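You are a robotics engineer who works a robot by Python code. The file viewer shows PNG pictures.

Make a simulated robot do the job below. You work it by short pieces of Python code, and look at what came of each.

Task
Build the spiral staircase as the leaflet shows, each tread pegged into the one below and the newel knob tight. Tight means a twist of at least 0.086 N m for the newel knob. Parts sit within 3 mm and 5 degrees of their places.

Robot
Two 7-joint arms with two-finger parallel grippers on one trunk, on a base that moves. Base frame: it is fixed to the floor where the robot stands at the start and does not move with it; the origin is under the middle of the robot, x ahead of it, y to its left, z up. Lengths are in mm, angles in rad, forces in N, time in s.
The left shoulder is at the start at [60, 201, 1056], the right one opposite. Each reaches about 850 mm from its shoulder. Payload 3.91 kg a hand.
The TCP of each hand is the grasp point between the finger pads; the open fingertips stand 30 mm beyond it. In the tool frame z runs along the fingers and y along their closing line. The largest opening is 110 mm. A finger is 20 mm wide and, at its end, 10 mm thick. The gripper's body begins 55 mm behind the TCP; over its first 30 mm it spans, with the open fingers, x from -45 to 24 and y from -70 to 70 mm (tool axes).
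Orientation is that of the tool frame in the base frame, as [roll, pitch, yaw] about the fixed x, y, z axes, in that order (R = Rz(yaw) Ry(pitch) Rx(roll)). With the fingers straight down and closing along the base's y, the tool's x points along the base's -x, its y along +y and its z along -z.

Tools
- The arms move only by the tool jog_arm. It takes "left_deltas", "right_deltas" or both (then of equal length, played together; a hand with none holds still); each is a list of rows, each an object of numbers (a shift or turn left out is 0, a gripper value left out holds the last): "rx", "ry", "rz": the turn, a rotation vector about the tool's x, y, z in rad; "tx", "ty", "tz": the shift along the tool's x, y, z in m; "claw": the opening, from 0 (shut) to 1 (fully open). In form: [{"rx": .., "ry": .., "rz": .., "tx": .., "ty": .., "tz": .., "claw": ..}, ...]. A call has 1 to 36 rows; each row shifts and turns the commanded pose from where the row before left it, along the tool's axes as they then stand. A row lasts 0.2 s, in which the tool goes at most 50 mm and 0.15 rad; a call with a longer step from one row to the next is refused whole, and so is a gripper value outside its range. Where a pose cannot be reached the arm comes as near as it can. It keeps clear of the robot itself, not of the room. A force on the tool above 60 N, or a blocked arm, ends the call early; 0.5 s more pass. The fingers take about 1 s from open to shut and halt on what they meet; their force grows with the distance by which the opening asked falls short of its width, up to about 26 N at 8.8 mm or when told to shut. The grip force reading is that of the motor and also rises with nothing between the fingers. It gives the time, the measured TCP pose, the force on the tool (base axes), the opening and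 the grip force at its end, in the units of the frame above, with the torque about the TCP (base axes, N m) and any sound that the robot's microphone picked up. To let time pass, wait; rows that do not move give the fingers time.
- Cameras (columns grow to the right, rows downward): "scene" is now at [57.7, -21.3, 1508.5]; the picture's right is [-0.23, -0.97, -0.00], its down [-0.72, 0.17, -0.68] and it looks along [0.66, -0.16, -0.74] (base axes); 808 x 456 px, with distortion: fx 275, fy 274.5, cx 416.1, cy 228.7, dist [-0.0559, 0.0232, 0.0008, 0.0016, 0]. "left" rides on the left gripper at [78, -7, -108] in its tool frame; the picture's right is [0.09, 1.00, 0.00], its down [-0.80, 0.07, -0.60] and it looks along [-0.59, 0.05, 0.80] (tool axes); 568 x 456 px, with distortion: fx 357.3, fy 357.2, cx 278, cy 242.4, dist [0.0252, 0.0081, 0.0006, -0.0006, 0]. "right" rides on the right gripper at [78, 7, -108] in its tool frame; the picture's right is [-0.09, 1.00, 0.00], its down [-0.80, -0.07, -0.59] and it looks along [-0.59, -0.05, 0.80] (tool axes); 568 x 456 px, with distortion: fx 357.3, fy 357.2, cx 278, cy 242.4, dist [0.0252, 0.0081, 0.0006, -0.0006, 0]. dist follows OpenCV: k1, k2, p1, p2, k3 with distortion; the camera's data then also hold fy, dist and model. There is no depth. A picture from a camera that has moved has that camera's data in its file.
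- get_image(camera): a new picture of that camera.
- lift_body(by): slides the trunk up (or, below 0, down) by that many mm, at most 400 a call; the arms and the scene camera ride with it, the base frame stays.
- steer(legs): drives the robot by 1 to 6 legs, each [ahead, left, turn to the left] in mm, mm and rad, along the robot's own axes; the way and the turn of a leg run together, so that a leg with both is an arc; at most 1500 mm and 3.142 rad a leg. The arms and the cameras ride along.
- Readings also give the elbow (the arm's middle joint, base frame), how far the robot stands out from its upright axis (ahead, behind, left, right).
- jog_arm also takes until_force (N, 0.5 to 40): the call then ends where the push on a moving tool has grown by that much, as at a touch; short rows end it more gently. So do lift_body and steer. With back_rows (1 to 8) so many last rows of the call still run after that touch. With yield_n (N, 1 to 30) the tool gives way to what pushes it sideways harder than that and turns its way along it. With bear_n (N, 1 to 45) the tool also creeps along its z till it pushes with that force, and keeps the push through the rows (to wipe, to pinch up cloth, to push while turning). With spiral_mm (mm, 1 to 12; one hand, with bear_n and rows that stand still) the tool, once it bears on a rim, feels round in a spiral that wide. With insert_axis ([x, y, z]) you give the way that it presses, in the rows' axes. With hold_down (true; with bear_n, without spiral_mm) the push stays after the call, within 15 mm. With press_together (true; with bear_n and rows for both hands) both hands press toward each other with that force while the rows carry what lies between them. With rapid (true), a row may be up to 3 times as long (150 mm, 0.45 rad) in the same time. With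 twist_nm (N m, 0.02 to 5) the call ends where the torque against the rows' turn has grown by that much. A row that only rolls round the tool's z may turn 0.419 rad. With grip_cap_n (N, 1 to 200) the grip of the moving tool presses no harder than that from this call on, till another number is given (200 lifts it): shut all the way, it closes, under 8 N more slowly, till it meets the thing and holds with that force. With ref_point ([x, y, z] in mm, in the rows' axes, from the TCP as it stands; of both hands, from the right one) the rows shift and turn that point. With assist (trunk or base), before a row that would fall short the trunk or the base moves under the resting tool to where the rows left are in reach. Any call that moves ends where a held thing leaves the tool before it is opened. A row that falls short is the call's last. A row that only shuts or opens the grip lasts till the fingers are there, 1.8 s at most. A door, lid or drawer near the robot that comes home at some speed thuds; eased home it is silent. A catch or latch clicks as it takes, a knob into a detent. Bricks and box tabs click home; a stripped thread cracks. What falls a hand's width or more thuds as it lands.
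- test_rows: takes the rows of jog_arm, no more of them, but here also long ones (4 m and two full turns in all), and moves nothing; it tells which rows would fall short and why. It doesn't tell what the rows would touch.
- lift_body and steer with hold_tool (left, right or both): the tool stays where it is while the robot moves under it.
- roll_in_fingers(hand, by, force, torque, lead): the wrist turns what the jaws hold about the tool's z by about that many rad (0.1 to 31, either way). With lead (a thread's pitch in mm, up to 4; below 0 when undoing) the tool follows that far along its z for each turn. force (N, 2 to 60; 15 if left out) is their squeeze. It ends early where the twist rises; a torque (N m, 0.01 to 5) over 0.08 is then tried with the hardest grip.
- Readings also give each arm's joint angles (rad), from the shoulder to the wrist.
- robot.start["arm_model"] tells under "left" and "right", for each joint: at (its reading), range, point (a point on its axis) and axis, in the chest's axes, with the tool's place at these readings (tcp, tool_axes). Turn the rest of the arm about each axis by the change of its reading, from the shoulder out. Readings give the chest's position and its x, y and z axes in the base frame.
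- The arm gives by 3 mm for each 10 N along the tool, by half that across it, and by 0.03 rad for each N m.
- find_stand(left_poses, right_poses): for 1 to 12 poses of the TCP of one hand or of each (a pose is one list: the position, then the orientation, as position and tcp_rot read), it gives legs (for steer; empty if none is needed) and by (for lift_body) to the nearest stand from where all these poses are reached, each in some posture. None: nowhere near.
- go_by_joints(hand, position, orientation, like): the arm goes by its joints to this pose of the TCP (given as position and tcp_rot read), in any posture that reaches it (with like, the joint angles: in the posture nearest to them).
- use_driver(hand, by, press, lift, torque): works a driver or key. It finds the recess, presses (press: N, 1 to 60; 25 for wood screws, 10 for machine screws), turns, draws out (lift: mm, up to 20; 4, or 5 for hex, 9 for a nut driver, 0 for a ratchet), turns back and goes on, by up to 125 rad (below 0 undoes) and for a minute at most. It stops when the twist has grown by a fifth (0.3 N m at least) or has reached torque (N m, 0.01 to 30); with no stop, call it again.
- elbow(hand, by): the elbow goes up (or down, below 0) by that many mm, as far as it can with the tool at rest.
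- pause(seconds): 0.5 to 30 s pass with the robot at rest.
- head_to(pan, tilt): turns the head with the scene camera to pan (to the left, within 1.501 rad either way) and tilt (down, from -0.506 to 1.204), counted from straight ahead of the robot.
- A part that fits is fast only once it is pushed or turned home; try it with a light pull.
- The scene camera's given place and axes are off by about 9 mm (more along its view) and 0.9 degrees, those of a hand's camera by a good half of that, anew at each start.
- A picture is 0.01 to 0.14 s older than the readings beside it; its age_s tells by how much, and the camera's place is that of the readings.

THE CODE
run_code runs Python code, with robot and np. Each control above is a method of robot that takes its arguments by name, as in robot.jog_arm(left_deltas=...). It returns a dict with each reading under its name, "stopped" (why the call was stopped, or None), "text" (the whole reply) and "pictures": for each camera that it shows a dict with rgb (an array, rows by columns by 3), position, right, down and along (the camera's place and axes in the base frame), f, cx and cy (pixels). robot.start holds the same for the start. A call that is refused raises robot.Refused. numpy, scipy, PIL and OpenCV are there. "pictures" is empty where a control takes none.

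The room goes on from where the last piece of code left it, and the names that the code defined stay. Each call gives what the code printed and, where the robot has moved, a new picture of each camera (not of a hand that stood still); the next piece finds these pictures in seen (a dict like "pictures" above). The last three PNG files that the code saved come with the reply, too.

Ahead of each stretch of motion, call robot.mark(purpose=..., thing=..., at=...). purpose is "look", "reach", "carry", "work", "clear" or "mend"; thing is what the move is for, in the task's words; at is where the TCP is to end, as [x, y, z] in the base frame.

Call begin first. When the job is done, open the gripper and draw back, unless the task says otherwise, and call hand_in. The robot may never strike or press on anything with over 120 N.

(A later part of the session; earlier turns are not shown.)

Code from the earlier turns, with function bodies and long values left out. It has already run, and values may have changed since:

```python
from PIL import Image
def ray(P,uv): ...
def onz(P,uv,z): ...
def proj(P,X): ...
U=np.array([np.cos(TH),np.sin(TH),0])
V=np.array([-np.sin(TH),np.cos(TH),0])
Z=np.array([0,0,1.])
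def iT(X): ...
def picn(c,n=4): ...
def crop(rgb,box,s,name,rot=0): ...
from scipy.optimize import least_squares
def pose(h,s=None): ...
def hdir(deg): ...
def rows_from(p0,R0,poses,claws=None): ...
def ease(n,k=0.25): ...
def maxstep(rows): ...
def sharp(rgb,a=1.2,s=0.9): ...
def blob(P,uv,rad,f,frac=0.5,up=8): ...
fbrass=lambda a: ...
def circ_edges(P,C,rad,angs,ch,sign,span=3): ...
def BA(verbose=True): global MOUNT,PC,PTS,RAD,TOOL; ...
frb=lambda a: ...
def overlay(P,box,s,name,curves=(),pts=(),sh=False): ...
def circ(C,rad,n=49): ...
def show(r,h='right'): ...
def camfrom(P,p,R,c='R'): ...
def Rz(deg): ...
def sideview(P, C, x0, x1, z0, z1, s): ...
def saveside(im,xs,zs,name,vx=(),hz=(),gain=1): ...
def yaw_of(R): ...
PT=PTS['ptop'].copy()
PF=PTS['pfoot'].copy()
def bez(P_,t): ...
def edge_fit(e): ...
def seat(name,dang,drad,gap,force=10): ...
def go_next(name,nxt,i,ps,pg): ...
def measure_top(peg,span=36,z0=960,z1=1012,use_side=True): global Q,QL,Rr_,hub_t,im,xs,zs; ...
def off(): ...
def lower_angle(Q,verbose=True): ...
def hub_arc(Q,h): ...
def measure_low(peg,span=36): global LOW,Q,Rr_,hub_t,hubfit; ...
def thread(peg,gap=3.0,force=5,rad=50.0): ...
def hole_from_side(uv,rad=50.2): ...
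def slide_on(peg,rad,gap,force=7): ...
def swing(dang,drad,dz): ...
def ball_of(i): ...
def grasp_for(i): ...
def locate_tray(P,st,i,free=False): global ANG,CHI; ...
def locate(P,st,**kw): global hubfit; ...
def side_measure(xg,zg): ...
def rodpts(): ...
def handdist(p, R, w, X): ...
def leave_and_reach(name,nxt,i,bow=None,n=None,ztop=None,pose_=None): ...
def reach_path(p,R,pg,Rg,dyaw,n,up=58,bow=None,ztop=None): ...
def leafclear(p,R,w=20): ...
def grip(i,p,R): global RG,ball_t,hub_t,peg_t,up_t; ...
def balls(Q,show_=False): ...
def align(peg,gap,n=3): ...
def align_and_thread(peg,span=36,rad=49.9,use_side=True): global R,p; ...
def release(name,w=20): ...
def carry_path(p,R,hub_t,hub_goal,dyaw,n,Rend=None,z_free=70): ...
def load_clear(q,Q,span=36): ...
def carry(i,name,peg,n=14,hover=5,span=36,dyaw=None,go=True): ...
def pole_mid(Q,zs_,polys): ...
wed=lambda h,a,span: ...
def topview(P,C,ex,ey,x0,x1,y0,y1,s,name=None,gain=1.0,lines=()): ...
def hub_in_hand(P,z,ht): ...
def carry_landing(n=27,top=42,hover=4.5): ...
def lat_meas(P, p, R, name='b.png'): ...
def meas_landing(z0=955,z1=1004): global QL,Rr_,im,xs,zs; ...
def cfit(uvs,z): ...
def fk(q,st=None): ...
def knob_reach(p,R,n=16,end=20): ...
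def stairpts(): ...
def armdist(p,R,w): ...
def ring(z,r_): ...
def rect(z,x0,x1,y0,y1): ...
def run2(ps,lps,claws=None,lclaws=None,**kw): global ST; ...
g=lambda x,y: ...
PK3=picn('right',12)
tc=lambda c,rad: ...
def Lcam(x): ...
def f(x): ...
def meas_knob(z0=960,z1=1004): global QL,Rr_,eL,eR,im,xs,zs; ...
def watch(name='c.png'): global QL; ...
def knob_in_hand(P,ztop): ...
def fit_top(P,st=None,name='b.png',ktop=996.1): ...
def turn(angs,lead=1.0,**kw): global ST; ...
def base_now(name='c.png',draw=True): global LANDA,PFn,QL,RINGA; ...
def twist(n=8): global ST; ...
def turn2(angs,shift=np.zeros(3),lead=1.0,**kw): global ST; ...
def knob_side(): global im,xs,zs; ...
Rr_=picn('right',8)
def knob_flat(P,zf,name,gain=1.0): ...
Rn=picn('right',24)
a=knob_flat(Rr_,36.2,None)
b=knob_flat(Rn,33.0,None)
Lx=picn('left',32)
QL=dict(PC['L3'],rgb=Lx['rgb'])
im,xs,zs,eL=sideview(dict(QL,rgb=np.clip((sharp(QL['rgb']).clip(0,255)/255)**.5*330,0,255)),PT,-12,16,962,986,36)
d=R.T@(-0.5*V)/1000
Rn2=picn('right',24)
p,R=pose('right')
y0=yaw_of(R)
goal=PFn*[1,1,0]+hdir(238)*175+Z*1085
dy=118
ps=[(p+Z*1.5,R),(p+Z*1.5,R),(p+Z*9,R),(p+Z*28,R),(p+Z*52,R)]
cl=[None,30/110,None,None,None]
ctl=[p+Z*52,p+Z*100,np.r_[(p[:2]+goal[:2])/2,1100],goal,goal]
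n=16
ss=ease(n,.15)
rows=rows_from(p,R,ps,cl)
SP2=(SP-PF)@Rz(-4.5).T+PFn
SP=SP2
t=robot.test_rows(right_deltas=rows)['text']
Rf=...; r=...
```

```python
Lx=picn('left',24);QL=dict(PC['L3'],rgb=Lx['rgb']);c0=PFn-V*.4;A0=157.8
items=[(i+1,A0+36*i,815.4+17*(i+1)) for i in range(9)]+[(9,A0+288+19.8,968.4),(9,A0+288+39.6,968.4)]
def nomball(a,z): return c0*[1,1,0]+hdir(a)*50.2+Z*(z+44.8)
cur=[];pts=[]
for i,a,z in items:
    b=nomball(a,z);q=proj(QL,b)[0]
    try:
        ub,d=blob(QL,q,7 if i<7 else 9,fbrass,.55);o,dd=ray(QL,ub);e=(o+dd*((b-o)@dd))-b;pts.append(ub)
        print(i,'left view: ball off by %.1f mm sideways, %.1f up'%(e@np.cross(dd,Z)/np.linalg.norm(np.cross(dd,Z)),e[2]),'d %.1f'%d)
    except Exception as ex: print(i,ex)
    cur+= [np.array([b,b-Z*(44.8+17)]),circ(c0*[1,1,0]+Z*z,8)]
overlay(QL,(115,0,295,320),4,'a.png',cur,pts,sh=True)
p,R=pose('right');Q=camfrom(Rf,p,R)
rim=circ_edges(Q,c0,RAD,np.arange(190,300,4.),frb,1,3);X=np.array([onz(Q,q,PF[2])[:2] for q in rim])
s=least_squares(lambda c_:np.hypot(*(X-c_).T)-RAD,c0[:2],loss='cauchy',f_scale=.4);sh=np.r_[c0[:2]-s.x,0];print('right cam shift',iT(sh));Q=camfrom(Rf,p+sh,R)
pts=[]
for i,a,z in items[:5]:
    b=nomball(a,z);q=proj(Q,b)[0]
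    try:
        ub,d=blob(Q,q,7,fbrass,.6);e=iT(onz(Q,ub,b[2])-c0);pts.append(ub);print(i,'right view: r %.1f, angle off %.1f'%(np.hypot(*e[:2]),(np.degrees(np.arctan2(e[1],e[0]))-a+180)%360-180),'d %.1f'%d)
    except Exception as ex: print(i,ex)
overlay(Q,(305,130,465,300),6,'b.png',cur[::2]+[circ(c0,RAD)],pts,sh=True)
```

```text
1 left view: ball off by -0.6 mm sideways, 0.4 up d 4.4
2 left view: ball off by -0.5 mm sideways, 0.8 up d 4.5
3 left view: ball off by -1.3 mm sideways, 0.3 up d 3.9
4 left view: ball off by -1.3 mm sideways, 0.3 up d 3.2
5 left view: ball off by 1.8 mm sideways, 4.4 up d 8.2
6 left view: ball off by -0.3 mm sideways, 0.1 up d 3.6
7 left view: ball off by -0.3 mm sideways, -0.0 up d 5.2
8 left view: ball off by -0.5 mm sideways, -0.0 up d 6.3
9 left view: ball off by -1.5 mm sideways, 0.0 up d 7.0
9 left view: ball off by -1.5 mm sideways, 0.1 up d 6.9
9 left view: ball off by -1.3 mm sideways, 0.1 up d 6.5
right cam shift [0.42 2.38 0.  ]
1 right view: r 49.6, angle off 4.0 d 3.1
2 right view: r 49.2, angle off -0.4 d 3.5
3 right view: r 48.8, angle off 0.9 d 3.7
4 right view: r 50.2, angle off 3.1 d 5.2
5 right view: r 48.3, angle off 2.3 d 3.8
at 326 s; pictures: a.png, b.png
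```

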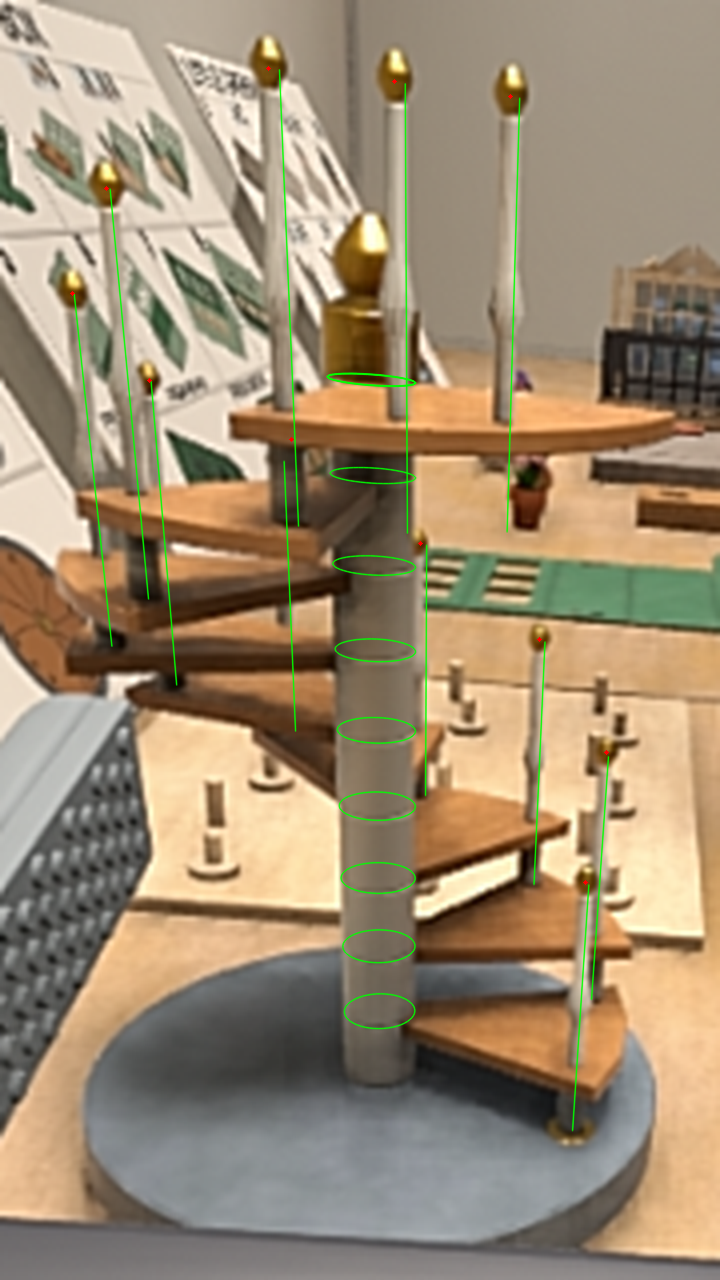

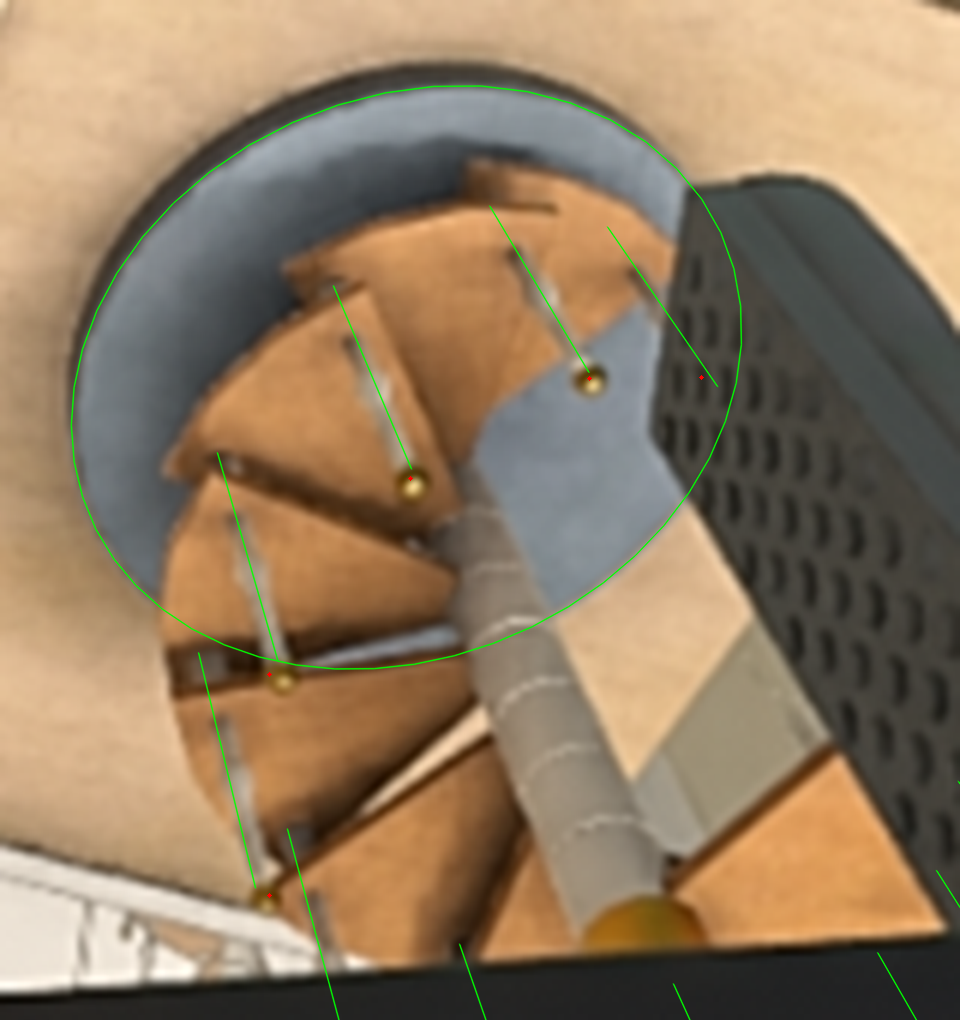

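```python
pl,Rl=pose('left');d=-70*U+70*V+30*Z
lps=[(pl+d*s,Rl) for s in ease(6)];rows=rows_from(pl,Rl,lps);t=robot.test_rows(left_deltas=rows)['text'];print(t,maxstep(rows))
if t.startswith('every row'):
    robot.mark(purpose='clear',thing='spiral staircase',at=[float(x) for x in pl+d])
    r=robot.jog_arm(left_deltas=rows);ST=dict(r);show(r,'left');show(r)
    Lx=picn('left',16);crop(sharp(Lx['rgb']),(60,30,300,300),4,'a.png')
```

```text
every row is in reach (np.float64(20.827007582795886), np.float64(0.0))
t 328.0 stopped None | p [455.88   4.47 967.3 ] F [-0.58 -0.56 -0.1 ] Tq [0.02 0.03 0.02] w 109.9 gf 0.1
t 328.0 stopped None | p [ 484.76 -385.41 1083.5 ] F [0.59 0.24 0.1 ] Tq [-0.   -0.01  0.03] w 110.0 gf 0.0
at 328 s; pictures: scene, left, a.png
```

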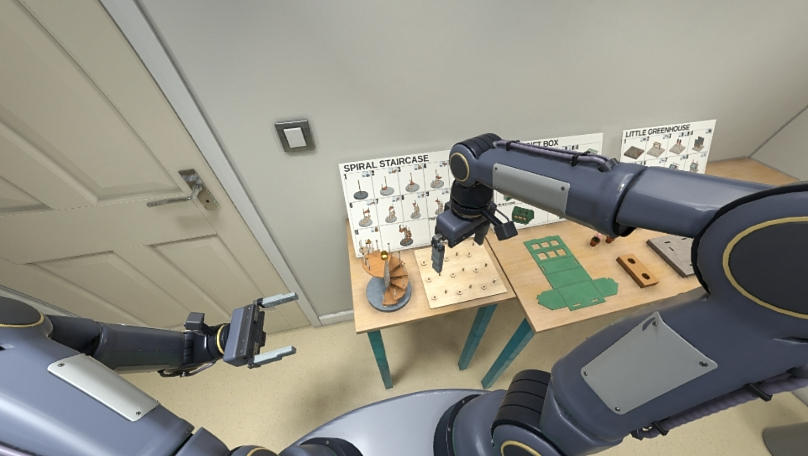

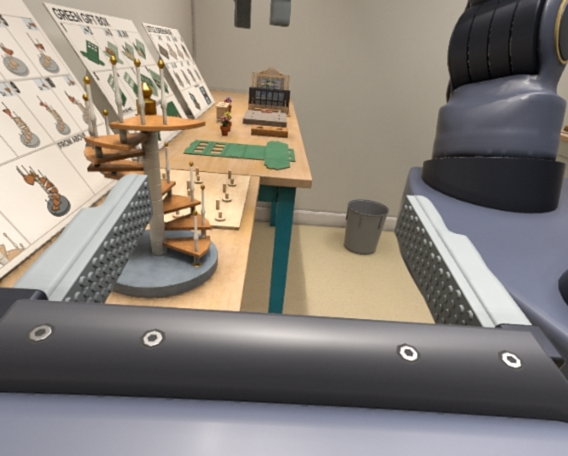

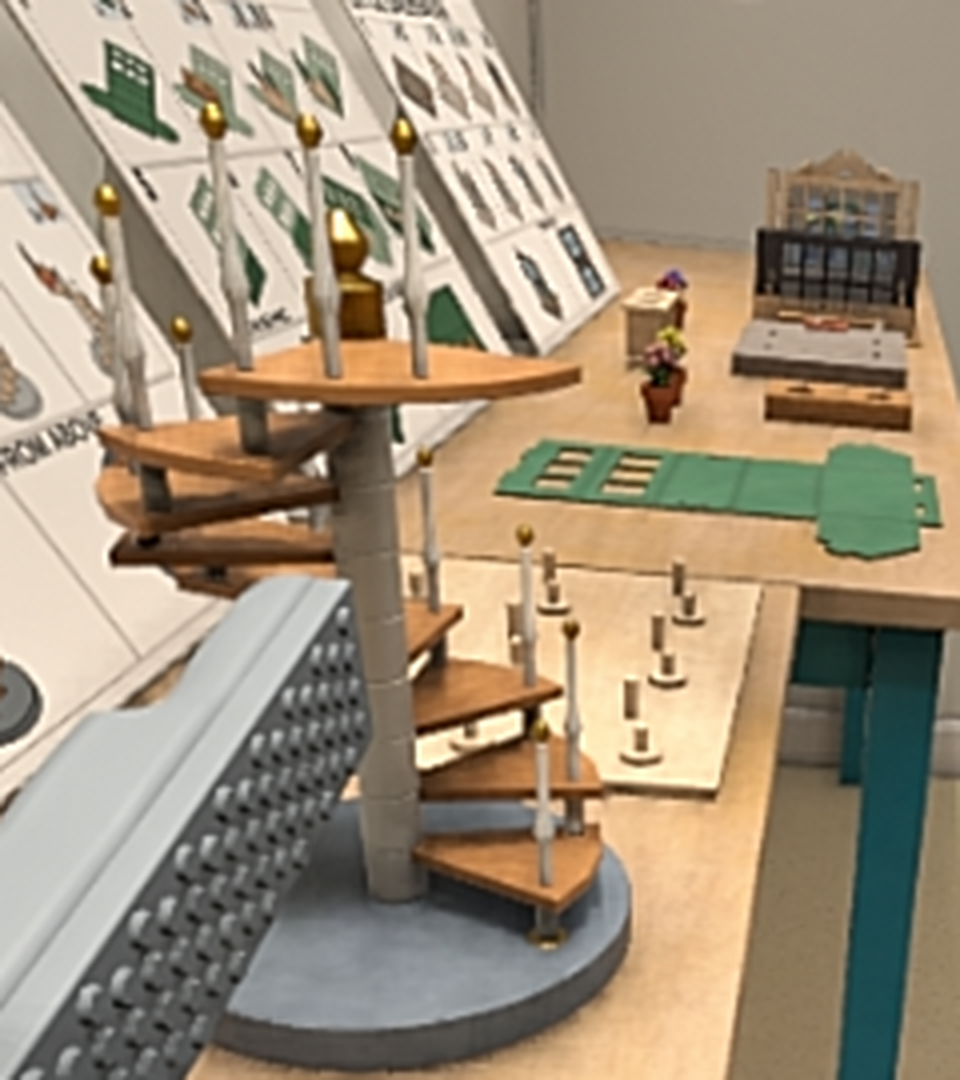

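Request:
hand_in()

```text
Handed in.
```

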